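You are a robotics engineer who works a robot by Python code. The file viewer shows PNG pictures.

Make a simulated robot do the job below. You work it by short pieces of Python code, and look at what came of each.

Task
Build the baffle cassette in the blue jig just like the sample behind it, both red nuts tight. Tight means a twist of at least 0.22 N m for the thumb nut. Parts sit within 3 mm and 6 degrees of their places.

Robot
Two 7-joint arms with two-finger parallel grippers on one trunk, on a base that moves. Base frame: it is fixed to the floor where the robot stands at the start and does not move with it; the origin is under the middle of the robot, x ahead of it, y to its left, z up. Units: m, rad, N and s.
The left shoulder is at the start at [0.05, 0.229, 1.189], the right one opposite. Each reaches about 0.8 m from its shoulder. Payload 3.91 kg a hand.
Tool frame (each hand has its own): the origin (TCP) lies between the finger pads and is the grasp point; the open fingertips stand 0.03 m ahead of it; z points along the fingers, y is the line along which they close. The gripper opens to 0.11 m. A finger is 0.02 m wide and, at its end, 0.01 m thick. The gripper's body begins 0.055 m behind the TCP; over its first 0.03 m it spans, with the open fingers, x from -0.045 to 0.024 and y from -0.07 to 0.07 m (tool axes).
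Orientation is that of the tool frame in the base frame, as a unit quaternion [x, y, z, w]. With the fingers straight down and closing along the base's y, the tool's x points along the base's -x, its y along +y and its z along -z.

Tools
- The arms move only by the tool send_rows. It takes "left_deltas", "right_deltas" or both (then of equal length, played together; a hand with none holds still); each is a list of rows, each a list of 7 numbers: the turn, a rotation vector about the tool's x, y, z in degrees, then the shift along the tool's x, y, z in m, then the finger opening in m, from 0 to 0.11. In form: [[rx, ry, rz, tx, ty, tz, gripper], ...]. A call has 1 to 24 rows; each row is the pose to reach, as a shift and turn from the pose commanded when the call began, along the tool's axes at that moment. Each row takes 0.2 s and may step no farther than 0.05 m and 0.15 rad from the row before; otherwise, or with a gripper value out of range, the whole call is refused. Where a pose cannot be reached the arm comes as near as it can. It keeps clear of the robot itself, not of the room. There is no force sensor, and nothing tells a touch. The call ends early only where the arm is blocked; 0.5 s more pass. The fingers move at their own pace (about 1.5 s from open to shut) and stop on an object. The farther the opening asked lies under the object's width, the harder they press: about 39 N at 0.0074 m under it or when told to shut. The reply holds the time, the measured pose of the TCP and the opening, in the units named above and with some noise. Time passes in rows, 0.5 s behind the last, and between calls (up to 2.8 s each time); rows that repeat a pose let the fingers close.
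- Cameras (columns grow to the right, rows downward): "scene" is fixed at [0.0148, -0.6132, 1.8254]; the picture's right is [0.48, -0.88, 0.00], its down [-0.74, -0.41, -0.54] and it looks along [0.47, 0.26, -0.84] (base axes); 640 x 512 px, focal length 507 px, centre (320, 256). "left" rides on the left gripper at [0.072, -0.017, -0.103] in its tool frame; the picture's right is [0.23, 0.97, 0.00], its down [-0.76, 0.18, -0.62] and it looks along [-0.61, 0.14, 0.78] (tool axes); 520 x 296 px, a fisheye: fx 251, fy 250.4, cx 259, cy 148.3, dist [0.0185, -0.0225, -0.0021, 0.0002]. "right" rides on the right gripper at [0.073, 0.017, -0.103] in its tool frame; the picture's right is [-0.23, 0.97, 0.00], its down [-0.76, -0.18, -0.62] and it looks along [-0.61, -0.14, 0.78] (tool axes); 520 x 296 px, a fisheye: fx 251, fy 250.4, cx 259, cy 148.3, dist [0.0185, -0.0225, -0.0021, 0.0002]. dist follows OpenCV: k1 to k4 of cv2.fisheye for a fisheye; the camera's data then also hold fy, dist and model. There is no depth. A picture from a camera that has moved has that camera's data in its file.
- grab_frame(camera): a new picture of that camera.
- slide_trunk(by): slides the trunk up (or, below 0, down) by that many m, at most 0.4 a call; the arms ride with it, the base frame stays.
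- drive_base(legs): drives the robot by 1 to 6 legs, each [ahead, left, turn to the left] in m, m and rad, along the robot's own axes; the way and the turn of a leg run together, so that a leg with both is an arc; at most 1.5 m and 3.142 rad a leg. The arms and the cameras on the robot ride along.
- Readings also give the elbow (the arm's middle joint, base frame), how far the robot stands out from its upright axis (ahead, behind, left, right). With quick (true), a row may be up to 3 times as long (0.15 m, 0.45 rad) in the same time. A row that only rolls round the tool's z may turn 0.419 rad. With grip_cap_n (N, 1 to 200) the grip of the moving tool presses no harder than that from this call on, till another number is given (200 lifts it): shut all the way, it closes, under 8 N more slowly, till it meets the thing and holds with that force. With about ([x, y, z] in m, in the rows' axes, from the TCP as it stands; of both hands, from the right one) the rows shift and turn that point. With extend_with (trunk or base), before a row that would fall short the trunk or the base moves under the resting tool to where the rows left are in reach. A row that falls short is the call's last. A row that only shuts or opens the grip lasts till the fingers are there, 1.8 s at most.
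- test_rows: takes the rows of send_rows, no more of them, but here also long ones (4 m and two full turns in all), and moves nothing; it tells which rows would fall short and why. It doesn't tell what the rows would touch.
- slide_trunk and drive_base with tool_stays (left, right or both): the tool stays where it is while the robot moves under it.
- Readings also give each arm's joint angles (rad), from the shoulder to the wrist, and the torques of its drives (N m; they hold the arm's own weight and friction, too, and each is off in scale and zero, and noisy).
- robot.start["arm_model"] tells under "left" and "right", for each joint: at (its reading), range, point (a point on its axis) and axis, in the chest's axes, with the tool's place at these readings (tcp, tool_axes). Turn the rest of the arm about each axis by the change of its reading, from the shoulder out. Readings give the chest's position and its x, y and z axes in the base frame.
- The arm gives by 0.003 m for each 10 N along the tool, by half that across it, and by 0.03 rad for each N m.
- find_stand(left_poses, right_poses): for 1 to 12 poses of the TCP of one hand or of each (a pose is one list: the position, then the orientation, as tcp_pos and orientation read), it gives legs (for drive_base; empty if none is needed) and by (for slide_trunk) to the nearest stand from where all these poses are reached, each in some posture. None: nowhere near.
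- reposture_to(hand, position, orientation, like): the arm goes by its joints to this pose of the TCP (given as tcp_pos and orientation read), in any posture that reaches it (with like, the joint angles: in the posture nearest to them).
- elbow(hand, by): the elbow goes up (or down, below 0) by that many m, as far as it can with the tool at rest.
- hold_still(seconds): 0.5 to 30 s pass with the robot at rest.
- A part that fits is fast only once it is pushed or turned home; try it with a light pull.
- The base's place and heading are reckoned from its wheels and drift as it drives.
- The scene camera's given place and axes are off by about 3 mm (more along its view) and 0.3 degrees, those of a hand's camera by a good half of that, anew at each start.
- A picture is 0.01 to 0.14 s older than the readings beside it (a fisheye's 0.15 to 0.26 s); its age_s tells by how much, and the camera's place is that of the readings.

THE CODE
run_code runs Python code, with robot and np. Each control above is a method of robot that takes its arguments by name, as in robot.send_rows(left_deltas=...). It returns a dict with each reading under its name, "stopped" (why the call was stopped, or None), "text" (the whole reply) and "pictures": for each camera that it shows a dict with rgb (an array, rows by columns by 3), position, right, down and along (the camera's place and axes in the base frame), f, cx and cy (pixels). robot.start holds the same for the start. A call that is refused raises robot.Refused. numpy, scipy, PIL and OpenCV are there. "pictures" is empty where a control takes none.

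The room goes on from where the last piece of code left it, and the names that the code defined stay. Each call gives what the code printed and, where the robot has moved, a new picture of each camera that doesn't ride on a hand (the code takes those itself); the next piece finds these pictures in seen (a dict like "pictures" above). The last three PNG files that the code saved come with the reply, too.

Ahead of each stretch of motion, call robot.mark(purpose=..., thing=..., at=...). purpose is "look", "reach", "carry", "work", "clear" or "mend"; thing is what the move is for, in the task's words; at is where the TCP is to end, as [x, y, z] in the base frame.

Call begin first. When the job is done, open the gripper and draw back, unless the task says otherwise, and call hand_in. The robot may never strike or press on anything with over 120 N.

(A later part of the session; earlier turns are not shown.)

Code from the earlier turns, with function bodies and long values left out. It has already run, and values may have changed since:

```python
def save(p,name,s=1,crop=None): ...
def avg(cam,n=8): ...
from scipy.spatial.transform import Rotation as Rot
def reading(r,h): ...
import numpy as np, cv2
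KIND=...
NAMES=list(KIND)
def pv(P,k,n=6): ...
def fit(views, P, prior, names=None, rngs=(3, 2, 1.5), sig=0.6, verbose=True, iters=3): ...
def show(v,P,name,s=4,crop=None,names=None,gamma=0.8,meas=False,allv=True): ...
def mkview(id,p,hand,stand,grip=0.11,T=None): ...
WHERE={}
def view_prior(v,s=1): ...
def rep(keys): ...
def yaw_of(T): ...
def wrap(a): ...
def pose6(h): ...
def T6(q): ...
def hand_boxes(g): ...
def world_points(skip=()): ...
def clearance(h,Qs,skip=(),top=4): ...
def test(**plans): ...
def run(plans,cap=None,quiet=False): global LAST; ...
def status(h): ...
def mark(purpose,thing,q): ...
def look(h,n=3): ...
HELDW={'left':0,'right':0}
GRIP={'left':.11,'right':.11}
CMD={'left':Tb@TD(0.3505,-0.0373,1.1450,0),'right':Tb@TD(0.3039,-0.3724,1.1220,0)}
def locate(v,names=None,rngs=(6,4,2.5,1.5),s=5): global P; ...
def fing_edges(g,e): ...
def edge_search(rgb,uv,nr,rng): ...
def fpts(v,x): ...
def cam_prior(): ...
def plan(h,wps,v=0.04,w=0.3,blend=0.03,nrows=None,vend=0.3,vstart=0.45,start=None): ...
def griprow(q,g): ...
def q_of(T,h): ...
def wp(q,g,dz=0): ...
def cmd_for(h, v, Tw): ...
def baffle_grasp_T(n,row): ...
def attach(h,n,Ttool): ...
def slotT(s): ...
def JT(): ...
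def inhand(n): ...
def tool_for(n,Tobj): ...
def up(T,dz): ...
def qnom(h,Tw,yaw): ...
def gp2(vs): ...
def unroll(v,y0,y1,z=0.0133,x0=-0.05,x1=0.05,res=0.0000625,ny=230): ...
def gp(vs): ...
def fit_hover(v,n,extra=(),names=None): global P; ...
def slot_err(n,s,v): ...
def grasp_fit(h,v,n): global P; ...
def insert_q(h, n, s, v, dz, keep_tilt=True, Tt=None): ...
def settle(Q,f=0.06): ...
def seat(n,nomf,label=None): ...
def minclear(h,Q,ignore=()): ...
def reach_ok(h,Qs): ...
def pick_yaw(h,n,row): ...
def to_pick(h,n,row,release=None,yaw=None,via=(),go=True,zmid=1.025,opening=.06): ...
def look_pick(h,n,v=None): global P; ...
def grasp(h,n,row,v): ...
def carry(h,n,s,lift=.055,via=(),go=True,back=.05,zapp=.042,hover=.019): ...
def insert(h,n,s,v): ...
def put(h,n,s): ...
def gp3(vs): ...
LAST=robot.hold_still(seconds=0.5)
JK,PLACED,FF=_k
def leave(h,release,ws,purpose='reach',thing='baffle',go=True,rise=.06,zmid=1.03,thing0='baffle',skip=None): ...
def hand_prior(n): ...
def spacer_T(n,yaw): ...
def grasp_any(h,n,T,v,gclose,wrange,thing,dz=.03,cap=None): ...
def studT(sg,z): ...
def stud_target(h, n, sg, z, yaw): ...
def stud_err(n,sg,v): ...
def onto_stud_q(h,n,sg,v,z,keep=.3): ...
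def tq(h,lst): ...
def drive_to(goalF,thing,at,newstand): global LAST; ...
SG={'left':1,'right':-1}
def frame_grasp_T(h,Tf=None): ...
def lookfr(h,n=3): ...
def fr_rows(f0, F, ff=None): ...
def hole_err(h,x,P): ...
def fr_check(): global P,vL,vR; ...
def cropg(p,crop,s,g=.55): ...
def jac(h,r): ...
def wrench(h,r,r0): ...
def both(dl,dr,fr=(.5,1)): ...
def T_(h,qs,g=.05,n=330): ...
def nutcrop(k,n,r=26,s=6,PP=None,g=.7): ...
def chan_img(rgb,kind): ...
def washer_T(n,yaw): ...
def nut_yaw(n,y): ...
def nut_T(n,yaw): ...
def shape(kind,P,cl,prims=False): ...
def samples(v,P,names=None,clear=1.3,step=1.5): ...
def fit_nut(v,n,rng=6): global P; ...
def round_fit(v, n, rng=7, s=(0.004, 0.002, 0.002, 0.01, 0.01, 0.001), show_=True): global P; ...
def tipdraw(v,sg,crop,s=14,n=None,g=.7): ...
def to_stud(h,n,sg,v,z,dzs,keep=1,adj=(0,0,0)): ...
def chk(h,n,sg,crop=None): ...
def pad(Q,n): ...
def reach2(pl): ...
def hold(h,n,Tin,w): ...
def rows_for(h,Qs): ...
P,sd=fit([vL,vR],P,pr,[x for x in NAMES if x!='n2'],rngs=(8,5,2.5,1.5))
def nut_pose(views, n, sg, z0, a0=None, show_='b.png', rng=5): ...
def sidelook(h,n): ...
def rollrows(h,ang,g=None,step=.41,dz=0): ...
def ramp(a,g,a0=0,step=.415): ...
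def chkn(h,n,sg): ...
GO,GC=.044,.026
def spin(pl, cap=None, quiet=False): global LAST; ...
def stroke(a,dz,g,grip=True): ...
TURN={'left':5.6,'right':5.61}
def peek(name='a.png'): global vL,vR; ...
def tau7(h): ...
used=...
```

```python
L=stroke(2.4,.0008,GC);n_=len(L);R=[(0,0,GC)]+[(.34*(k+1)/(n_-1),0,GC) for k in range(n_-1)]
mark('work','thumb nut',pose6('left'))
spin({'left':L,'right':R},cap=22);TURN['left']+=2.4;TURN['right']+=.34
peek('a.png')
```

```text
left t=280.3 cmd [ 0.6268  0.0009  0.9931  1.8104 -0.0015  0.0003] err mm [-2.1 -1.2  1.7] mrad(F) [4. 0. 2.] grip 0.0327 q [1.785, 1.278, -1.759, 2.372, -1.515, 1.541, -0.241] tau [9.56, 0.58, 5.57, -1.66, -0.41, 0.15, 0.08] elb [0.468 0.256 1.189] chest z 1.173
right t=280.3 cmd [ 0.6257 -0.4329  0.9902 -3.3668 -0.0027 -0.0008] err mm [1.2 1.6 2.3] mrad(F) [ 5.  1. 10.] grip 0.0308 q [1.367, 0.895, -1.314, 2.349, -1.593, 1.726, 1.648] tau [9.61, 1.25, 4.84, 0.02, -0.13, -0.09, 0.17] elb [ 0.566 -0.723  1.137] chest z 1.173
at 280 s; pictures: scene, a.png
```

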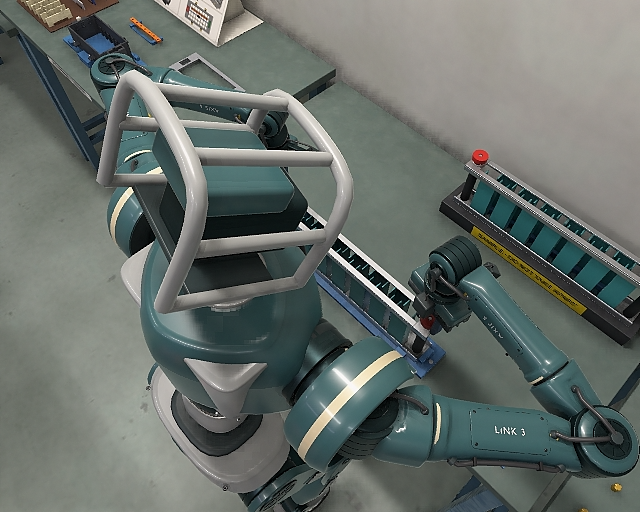

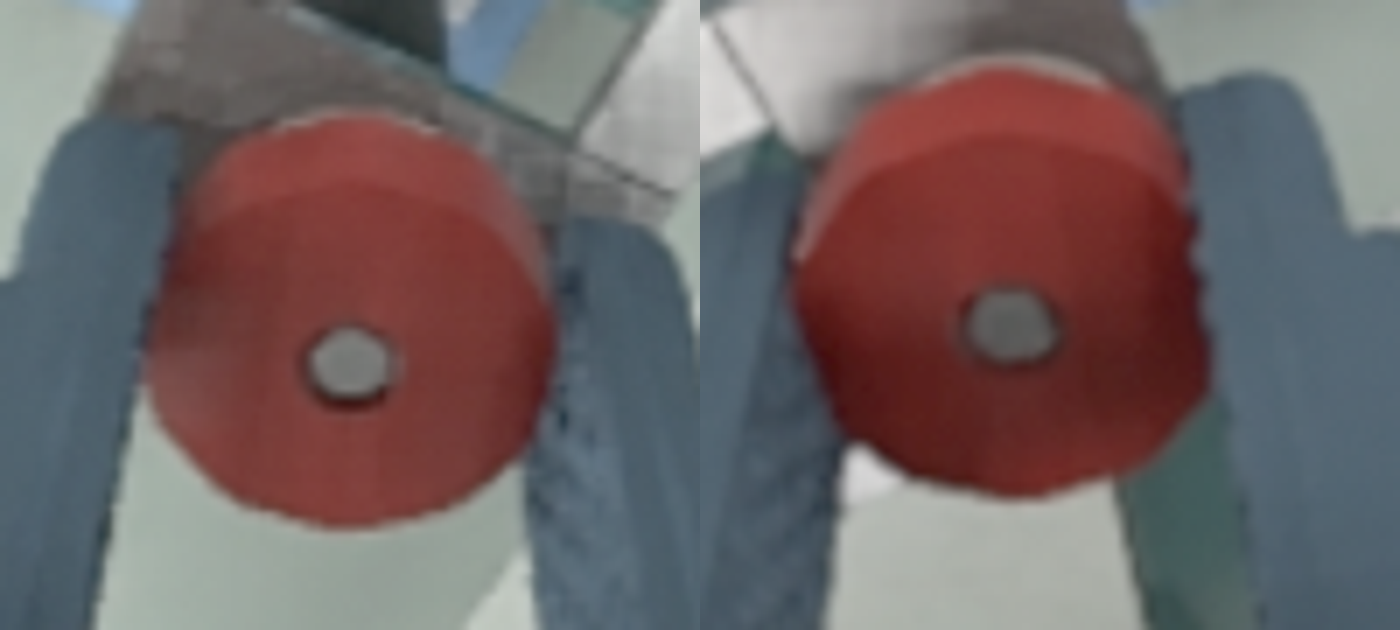

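```python
GC=.022
def yawerr(h): return Rot.from_matrix(reading(h,LAST)[:3,:3]@CMD[h][:3,:3].T).as_rotvec()[2]*1e3
def rep(): print('t %.1f'%LAST['time'],*['| %s turn %.2f tau7 %.2f w %.1f q7 %.3f'%(h,TURN[h],tau7(h),LAST[h+'_gripper_width']*1e3,LAST[h+'_joint angles'][6]) for h in SG])
mark('work','thumb nut',pose6('left'))
for k in range(3):
    ar=.06 if tau7('right')<.47 else 0;al=.4 if tau7('left')>-.15 else 0
    spin({'left':[(al,0,GC)],'right':[(ar,0,GC)]},cap=30,quiet=True);TURN['left']+=al;TURN['right']+=ar;rep()
status('left');status('right');peek('a.png')
```

```text
t 281.1 | left turn 25.08 tau7 0.03 w 32.7 q7 -0.635 | right turn 26.83 tau7 0.33 w 30.8 q7 1.696
t 281.7 | left turn 25.48 tau7 -0.21 w 32.7 q7 -1.028 | right turn 26.89 tau7 0.58 w 30.8 q7 1.751
t 282.0 | left turn 25.48 tau7 -0.12 w 32.7 q7 -1.030 | right turn 26.89 tau7 0.55 w 30.8 q7 1.754
left t=282.0 cmd [ 0.6268  0.0009  0.9931  1.0104 -0.0015  0.0003] err mm [-2.3 -1.1  1.6] mrad(F) [ 1. -0. 13.] grip 0.0327 q [1.752, 1.281, -1.74, 2.372, -1.531, 1.538, -1.03] tau [9.7, 0.53, 5.47, -1.32, -0.53, 0.25, -0.12] elb [0.468 0.256 1.192] chest z 1.1764
right t=282.0 cmd [ 0.6257 -0.4329  0.9902 -3.4868 -0.0027 -0.0008] err mm [-0.2  1.9  2.5] mrad(F) [ 7.  1. 23.] grip 0.0308 q [1.356, 0.897, -1.319, 2.349, -1.607, 1.719, 1.754] tau [10.27, 1.23, 4.59, -0.57, -0.59, 0.68, 0.55] elb [ 0.564 -0.724  1.135] chest z 1.1764
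at 282 s; pictures: scene, a.png
```

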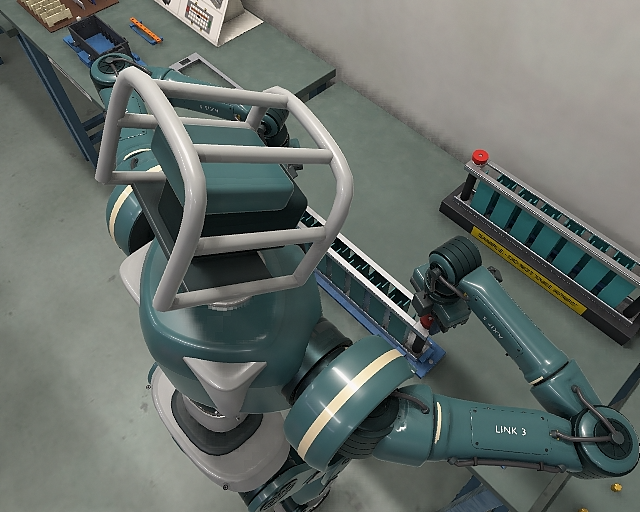

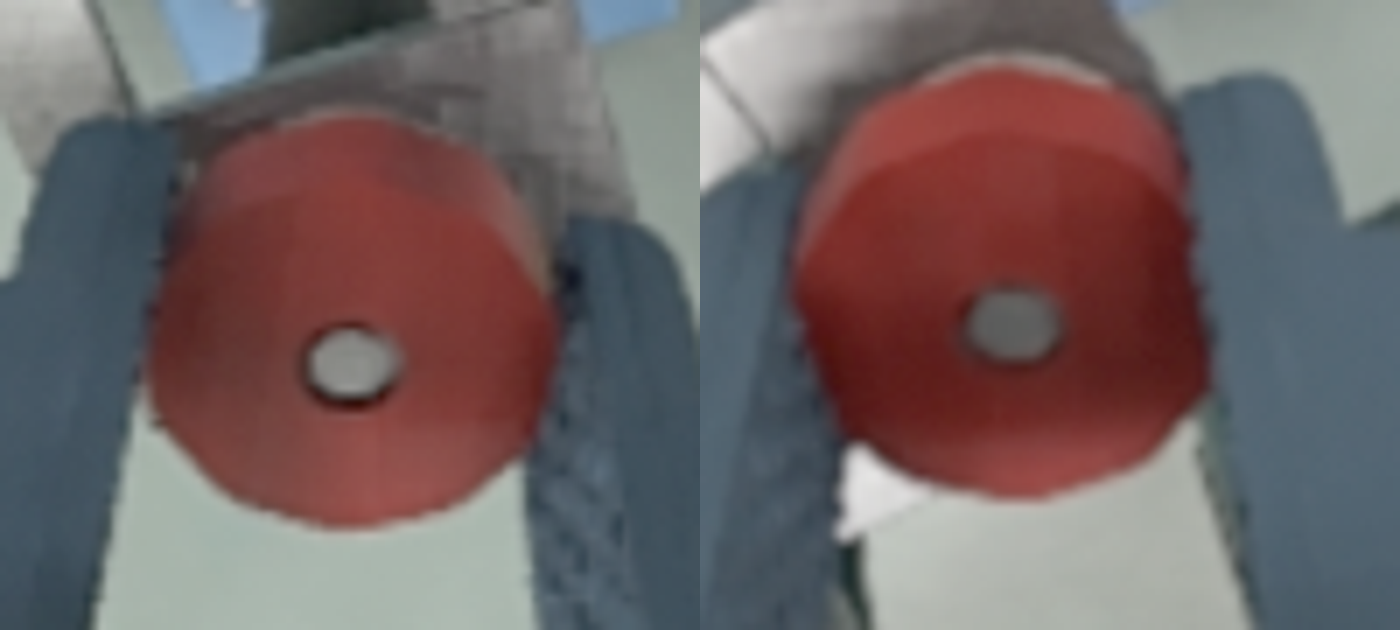

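```python
mark('work','thumb nut',pose6('left'))
for k in range(5):
    if tau7('left')<-.40: break
    spin({'left':[(.11,0,GC)]},cap=30,quiet=True);TURN['left']+=.11;rep()
status('left');status('right');peek('a.png')
```

```text
t 282.9 | left turn 25.59 tau7 0.07 w 32.2 q7 -1.141 | right turn 26.89 tau7 0.19 w 30.8 q7 1.759
t 283.5 | left turn 25.70 tau7 -0.04 w 31.6 q7 -1.250 | right turn 26.89 tau7 0.46 w 30.8 q7 1.761
t 284.0 | left turn 25.81 tau7 -0.31 w 30.7 q7 -1.361 | right turn 26.89 tau7 0.05 w 30.8 q7 1.766
t 284.6 | left turn 25.92 tau7 -0.42 w 30.7 q7 -1.466 | right turn 26.89 tau7 0.09 w 30.8 q7 1.766
left t=284.6 cmd [ 0.6268  0.0009  0.9931  0.5704 -0.0015  0.0003] err mm [-1.2 -0.8  1.2] mrad(F) [-0.  3. 23.] grip 0.0307 q [1.826, 1.278, -1.801, 2.368, -1.506, 1.529, -1.466] tau [8.85, -0.4, 5.85, -0.43, -0.03, 0.14, -0.42] elb [0.469 0.257 1.195] chest z 1.1732
right t=284.6 cmd [ 0.6257 -0.4329  0.9902 -3.4868 -0.0027 -0.0008] err mm [-0.1  1.9  2.5] mrad(F) [ 9.  3. 10.] grip 0.0308 q [1.363, 0.897, -1.311, 2.349, -1.592, 1.726, 1.766] tau [9.73, 1.87, 4.97, -0.26, -0.72, 0.19, 0.09] elb [ 0.566 -0.723  1.131] chest z 1.1732
at 285 s; pictures: scene, a.png
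```

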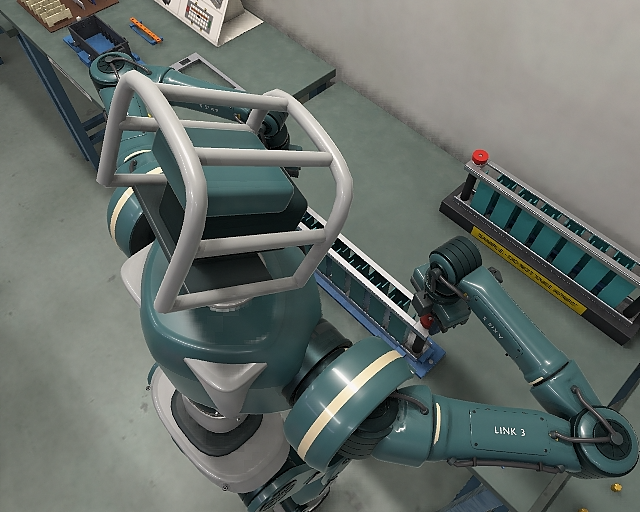

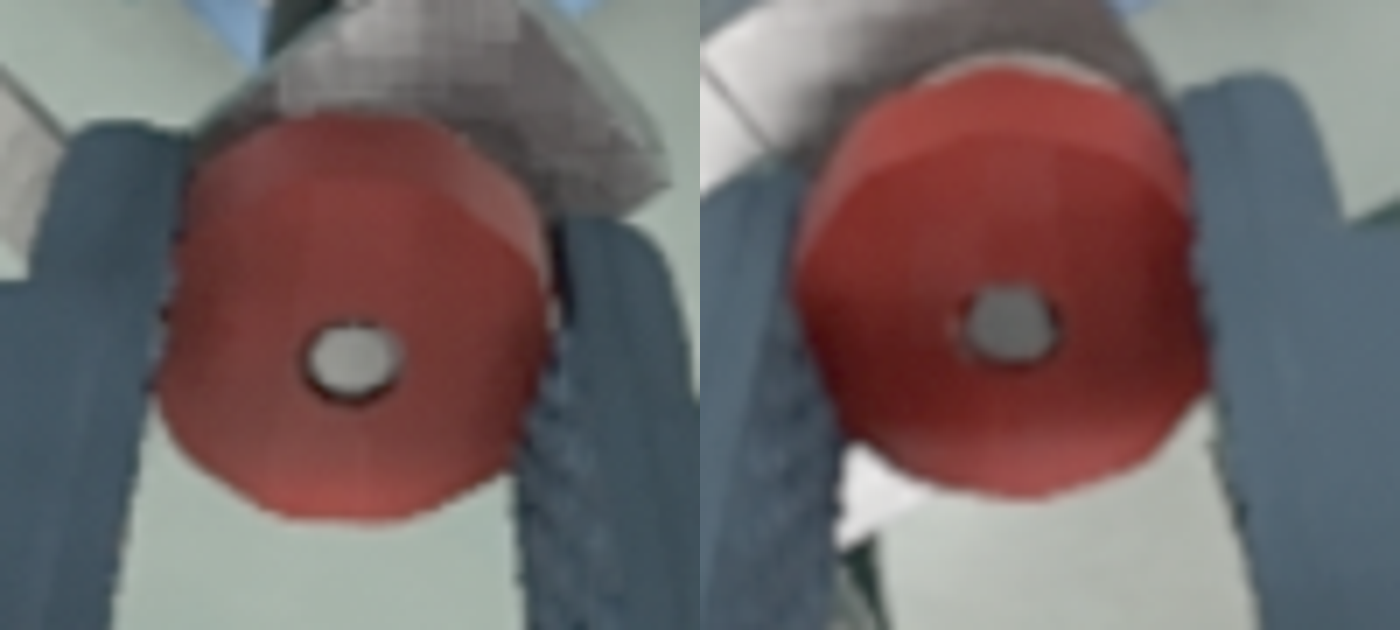

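```python
mark('work','thumb nut',pose6('right'))
spin({'left':[(.025,0,GC)],'right':[(.03,0,GC)]},cap=30);rep();peek('a.png')
```

```text
left t=285.0 cmd [ 0.6268  0.0009  0.9931  0.5454 -0.0015  0.0003] err mm [-1.2 -0.8  1.2] mrad(F) [ 1. -0. 20.] grip 0.0307 q [1.824, 1.278, -1.799, 2.37, -1.506, 1.529, -1.491] tau [8.99, -0.23, 5.66, -0.38, -0.05, 0.16, -0.5] elb [0.469 0.257 1.195] chest z 1.1732
right t=285.0 cmd [ 0.6257 -0.4329  0.9902 -3.5168 -0.0027 -0.0008] err mm [-0.1  1.9  2.4] mrad(F) [ 9.  5. 28.] grip 0.0308 q [1.363, 0.897, -1.311, 2.349, -1.592, 1.726, 1.777] tau [9.55, 2.11, 5.05, -0.66, -0.7, 0.1, 0.53] elb [ 0.566 -0.723  1.131] chest z 1.1732
t 285.0 | left turn 25.92 tau7 -0.50 w 30.7 q7 -1.491 | right turn 26.89 tau7 0.53 w 30.8 q7 1.777
at 285 s; pictures: scene, a.png
```

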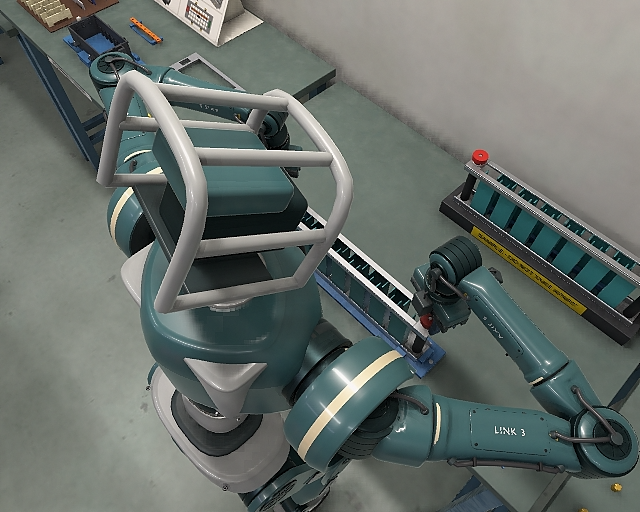

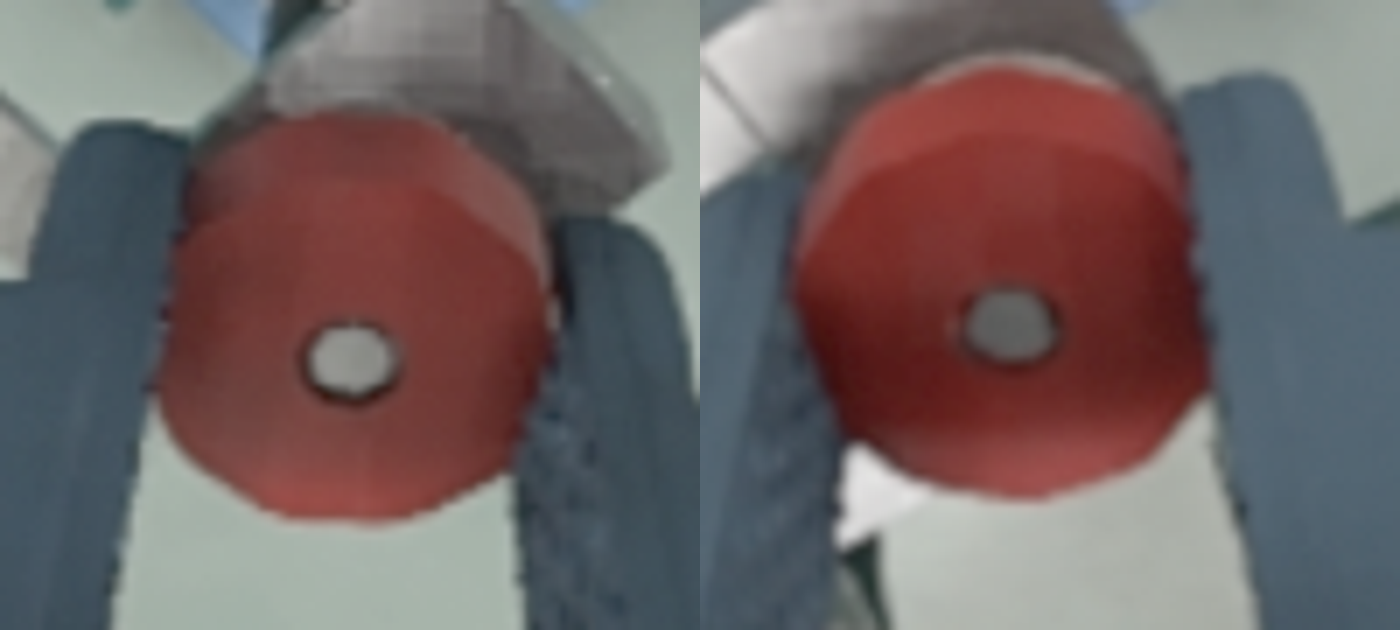

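```python
P['n1z']=P['n2z']=P['frZ']+P['wH']
pre={h:griprow(np.r_[pose6(h),GRIP[h]],.06) for h in SG};pl={}
for h in SG:
    q0=pre[h][-1];HELDW[h]=0
    pl[h]=settle(plan(h,[wp(q0,.06,.06),(.635,q0[1]+SG[h]*.085,1.10,q0[3],.06)],start=q0,blend=.03));print(len(pl[h]),minclear(h,pl[h]))
assert reach2(pl)
mark('clear','thumb nut',pl['left'][-1]);run(pre,cap=200,quiet=True);run(pl)
vL=look('left',5);vR=look('right',5);ps=avg('scene',10);vS=mkview('S11',ps,None,0)
for x in(vL,vR): locate(x,[k for k in NAMES if k not in('n1','n2')],(6,4,2,1.3),3)
show(vL,P,'a.png',2.5);show(vR,P,'b.png',2.5);save(ps,'c.png',3.5,(280,130,640,400))
```

```text
7 [('finger', 'n1', 0.0, 0), ('finger', 'w2', 8.4, 0), ('finger', 'fr', 12.0, 0)]
7 [('finger', 'n2', 0.0, 0), ('finger', 'w1', 4.8, 0), ('finger', 'fr', 8.8, 0)]
every row is in reach
left t=287.5 cmd [0.635  0.0859 1.1    0.5454 0.     0.    ] err mm [-1.7 -0.4  0.3] mrad(F) [ 4.  2. 12.] grip 0.0597 q [1.993, 1.449, -1.597, 2.18, -1.299, 1.866, -1.813] tau [8.44, -2.6, 5.78, -1.65, 0.04, 0.07, 0.13] elb [0.418 0.271 1.199] chest z 1.1774
right t=287.5 cmd [ 0.635  -0.5179  1.1    -3.5168  0.      0.    ] err mm [1.7 0.1 1.6] mrad(F) [6. 2. 2.] grip 0.0594 q [1.578, 1.143, -1.133, 2.248, -1.274, 1.906, 1.527] tau [9.1, -0.8, 4.36, -1.18, -0.05, 0.06, 0.05] elb [ 0.506 -0.765  1.185] chest z 1.1774
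v156 pose offset [-0.4  0.8  0.3  0.8  4.3 -1. ]
v157 pose offset [-1.2 -2.9  0.9  0.1 -2.8 -0.8]
at 288 s; pictures: scene, a.png, b.png, c.png
```

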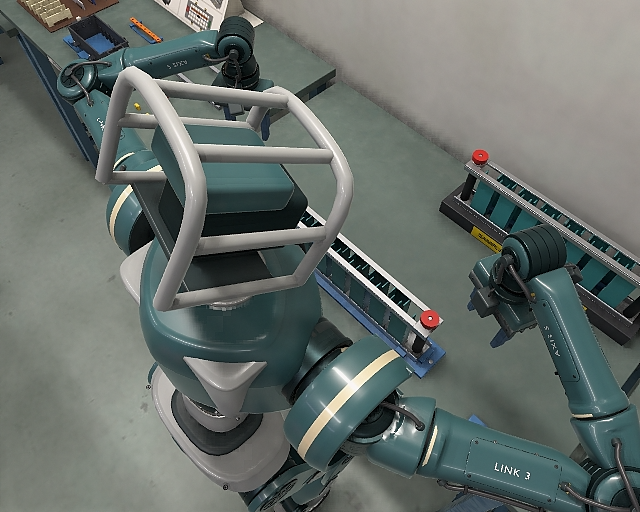

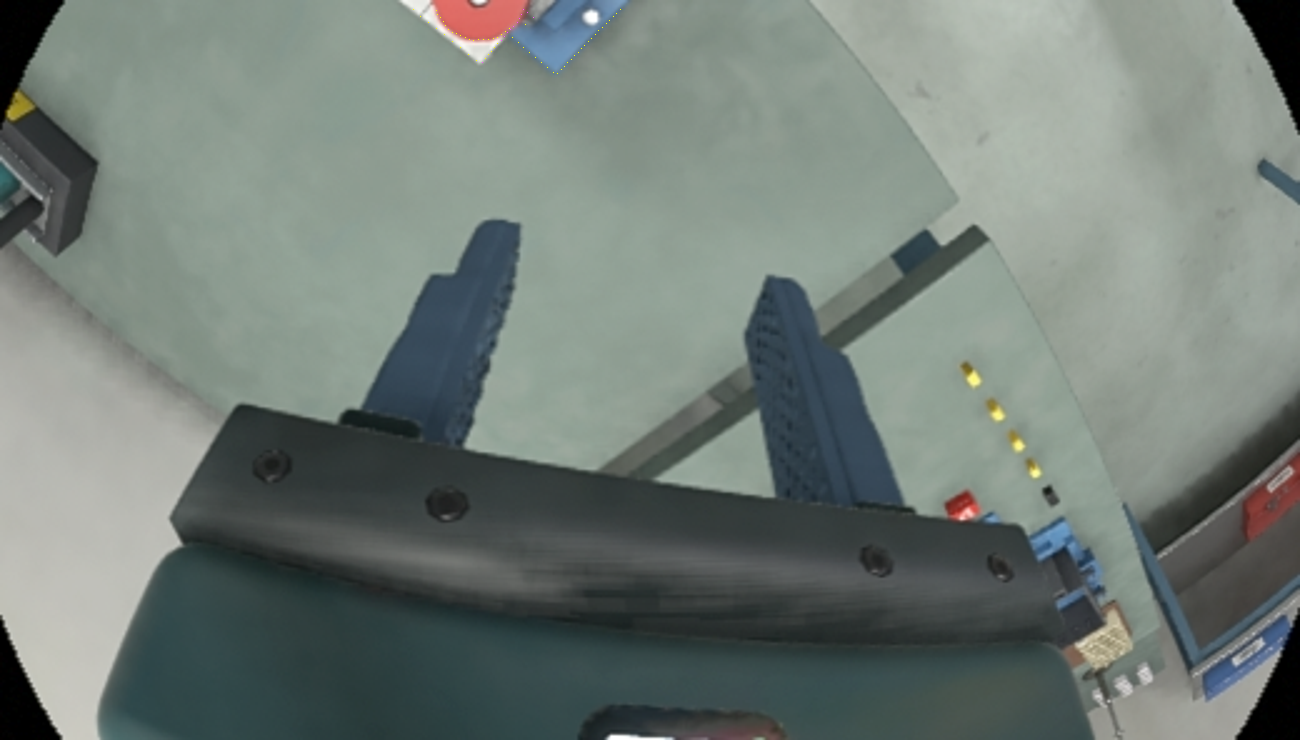

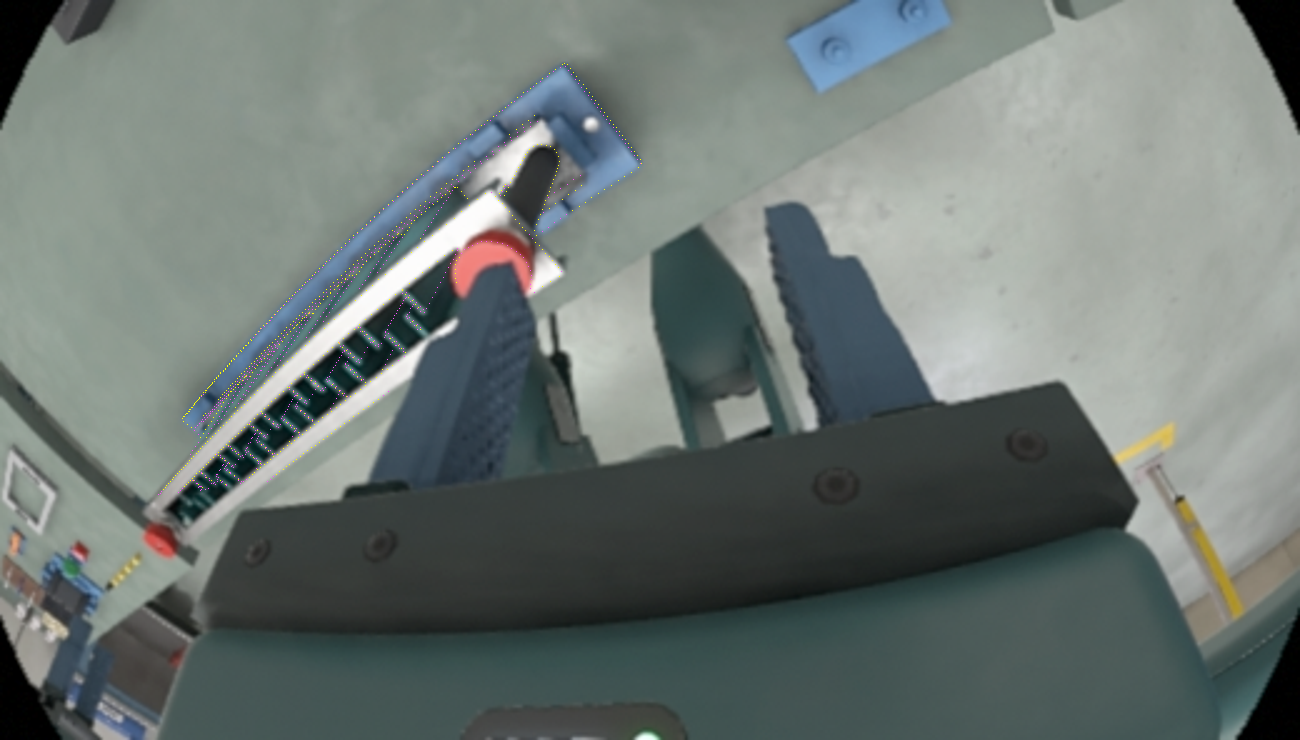

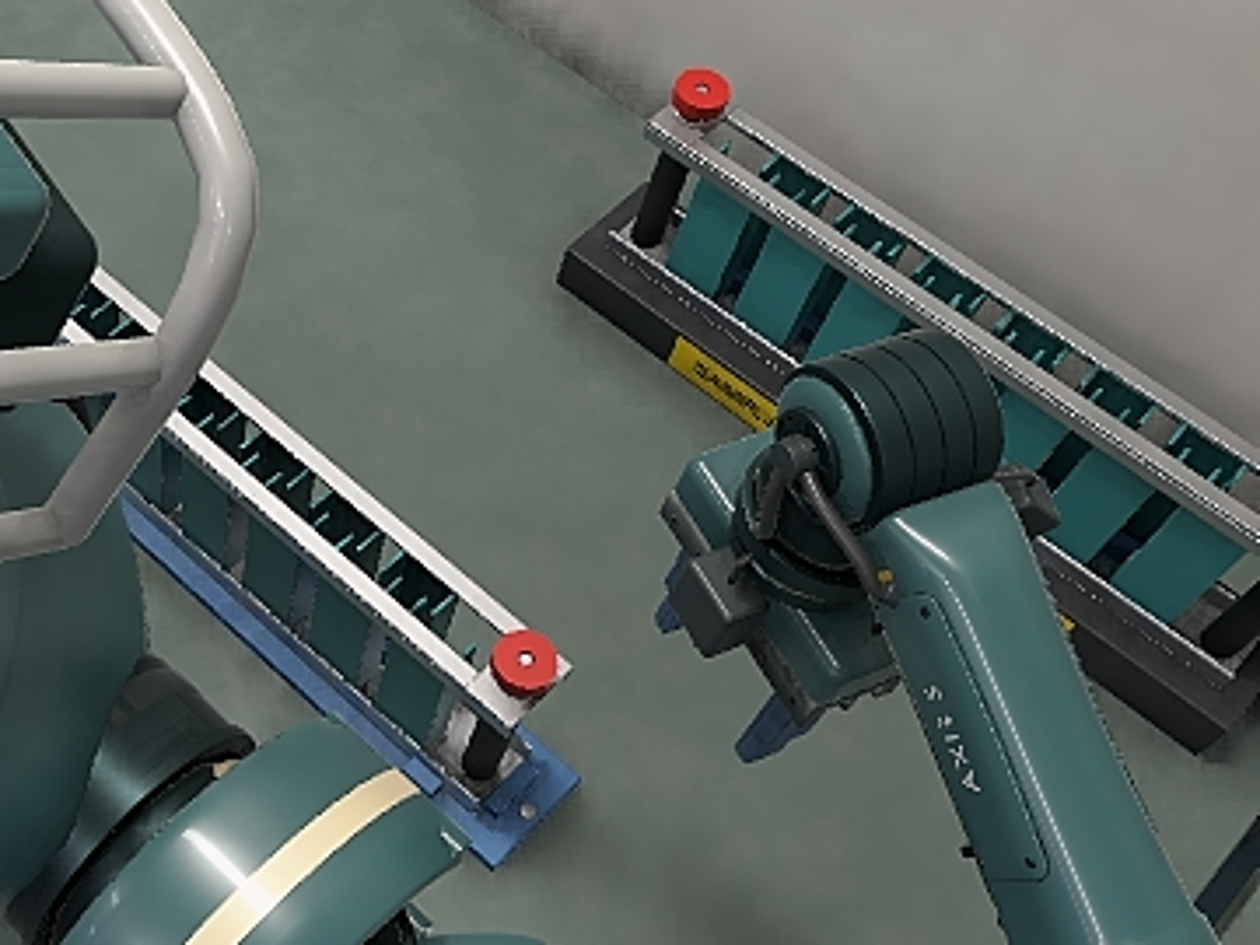

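```python
vS['occl']=[];vS['mask']=np.zeros((512,640),bool);vS['mask'][215:375,322:450]=True
cv2.fillPoly(vS['mask'].view(np.uint8),[np.array([[300,290],[330,310],[385,340],[412,365],[412,400],[300,400]])],0)
pr={}
for x in(vL,vR):pr.update(view_prior(x,3))
for n,w in WHERE.items():
    if w and w[0]=='jig':
        k=w[1]
        if KIND[n]=='baffle': pr.update({k+'0':(0,.0015),k+'1':(0,.0015),k+'3':(0,.015),k+'4':(0,.01),k+'5':(0,.03)})
        elif n=='fr': pr.update({k+'0':(0,.002),k+'1':(0,.002),k+'2':(0,.002),k+'3':(0,.01),k+'5':(0,.01)})
        elif KIND[n]=='nut': pr.update({k+'0':(0,.0007),k+'1':(0,.0007),k+'2':(0,.003)})
P4,sd=fit([vL,vR,vS],P,pr,None,rngs=(3,2,1.3))
for n,s in sorted(PLACED.items(),key=lambda a:a[1]):
    if KIND[n] in('baffle','frame','nut'): print(s,np.round(pv(P4,WHERE[n][1])*1e3,1))
show(vR,P4,'a.png',6,(50,60,240,230));show(vS,P4,'b.png',7,(300,200,455,385))
```

```text
v156 81 med|r| 0.12; v157 889 med|r| 0.16; S11 689 med|r| 0.20; 
B1 [ 1.7 -0.   0.   2.5  2.  11.6]
B2 [ 0.9 -0.1  0.   0.1  0.4  2.6]
B3 [ 0.5  0.   0.   1.7 -0.8 -0.2]
B4 [ 0.9 -0.2  0.   0.8 -4.4 -1.3]
B5 [  0.1  -0.5   0.   -2.2  -1.  -25. ]
B6 [-0.7 -0.3  0.   0.3  3.9 -2.4]
F1 [0. 0. 0. 0. 0. 0.]
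F2 [-0.  -0.   0.   0.2  0.  -0. ]
F3 [-0.5  0.2  0.  -1.9 -2.4  6. ]
F4 [ 0.4 -0.4  0.  -2.7 -1.7  2.2]
F5 [-0.4  0.   0.  -1.4 -0.5  1.1]
F6 [ 0.1 -0.3  0.   1.  -1.7  4.7]
F7 [-0.5 -0.   0.  -3.6  2.6 -5. ]
nutL [-0.4 -0.  -1.3  0.   0.   0. ]
nutR [0.6 0.3 1.3 0.  0.  0. ]
top [ 0.6 -0.4  0.4  4.5 -0.8  2.6]
at 288 s; pictures: a.png, b.png
```

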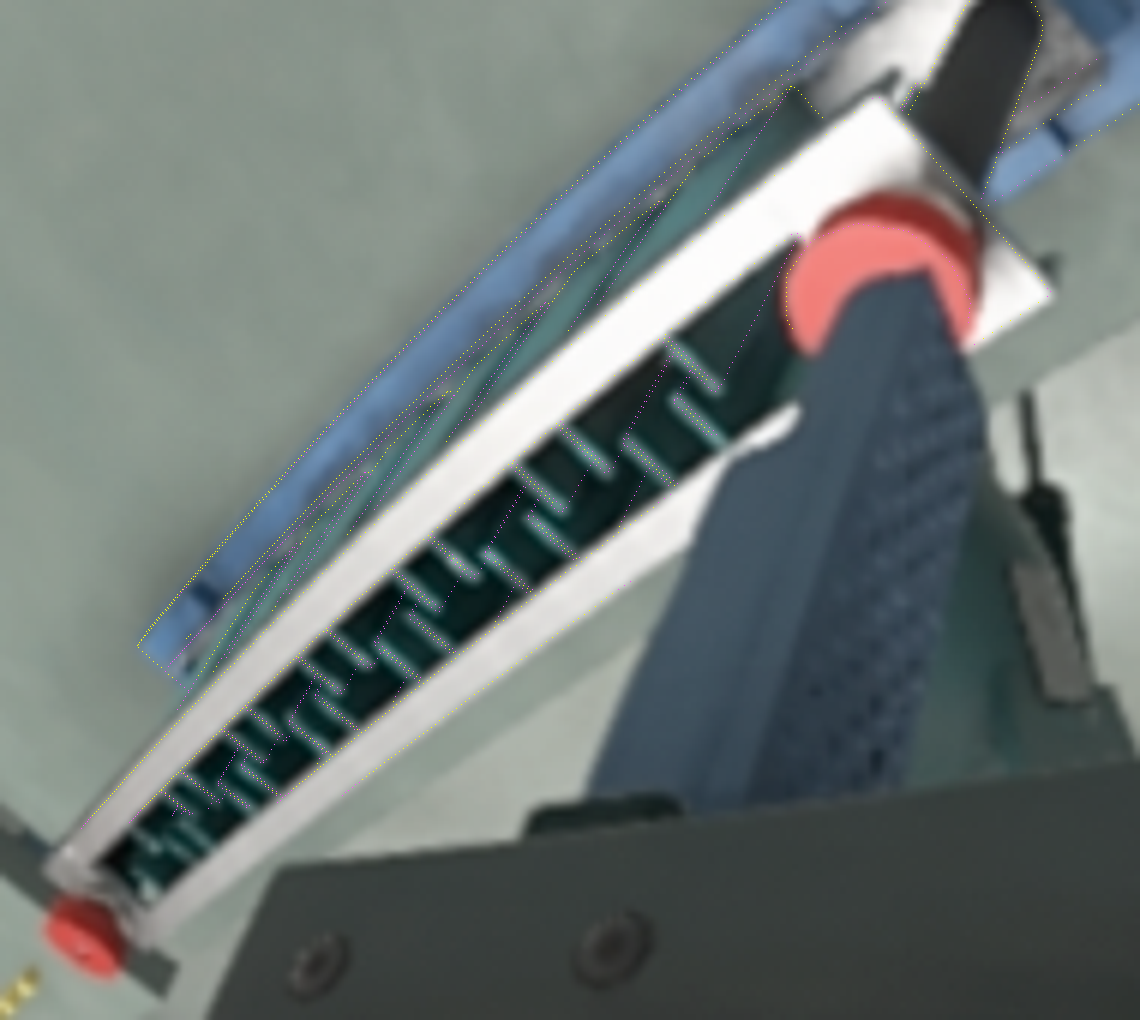

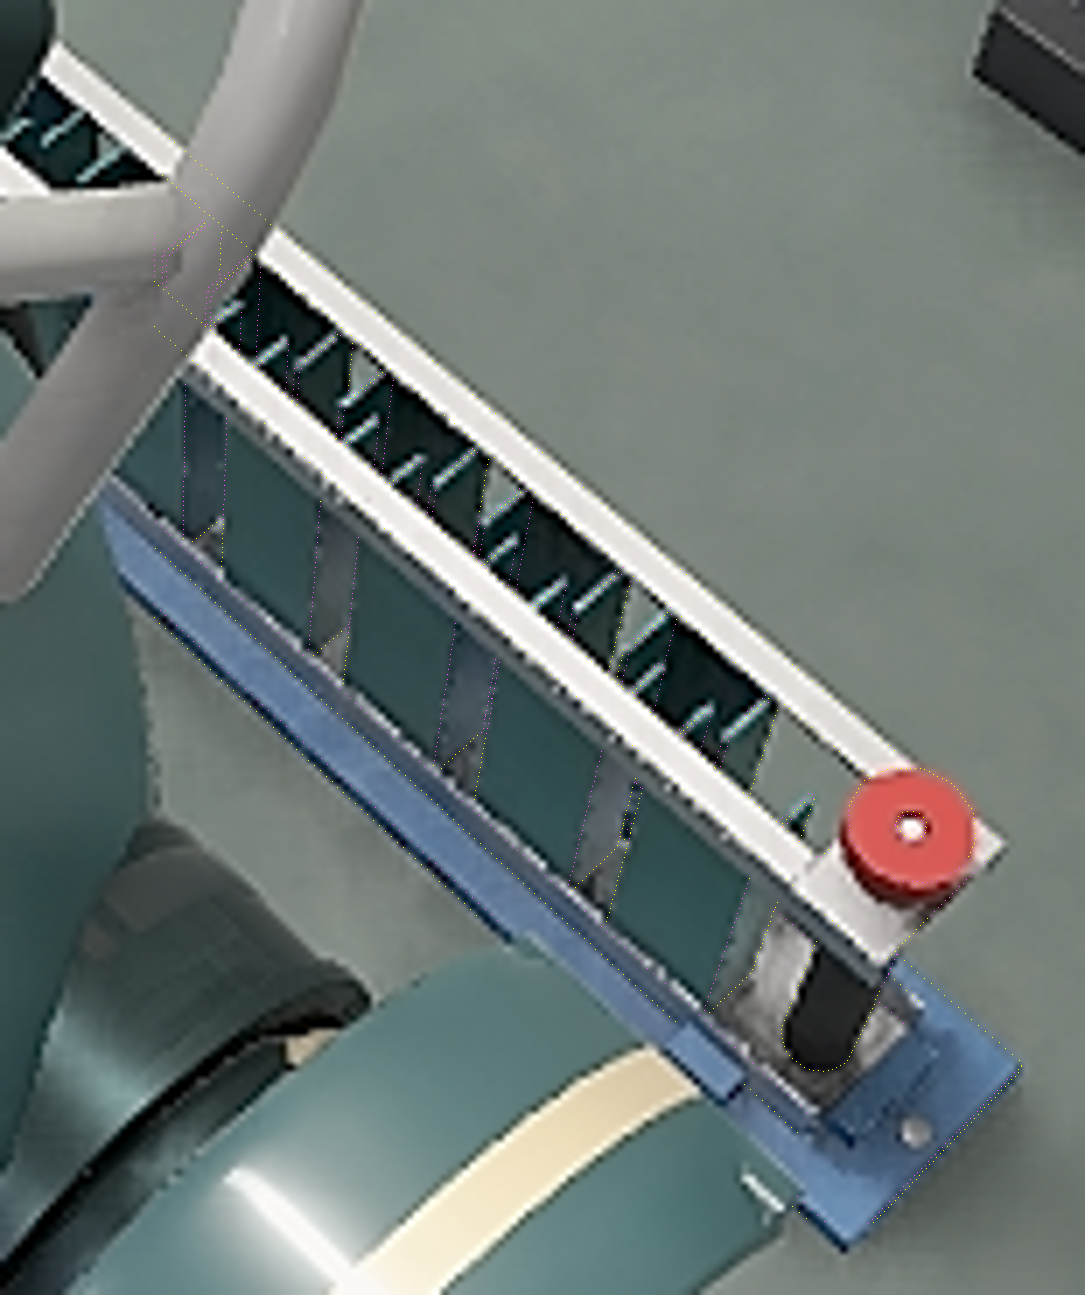

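Request:
hand_in()

```text
Handed in.
```

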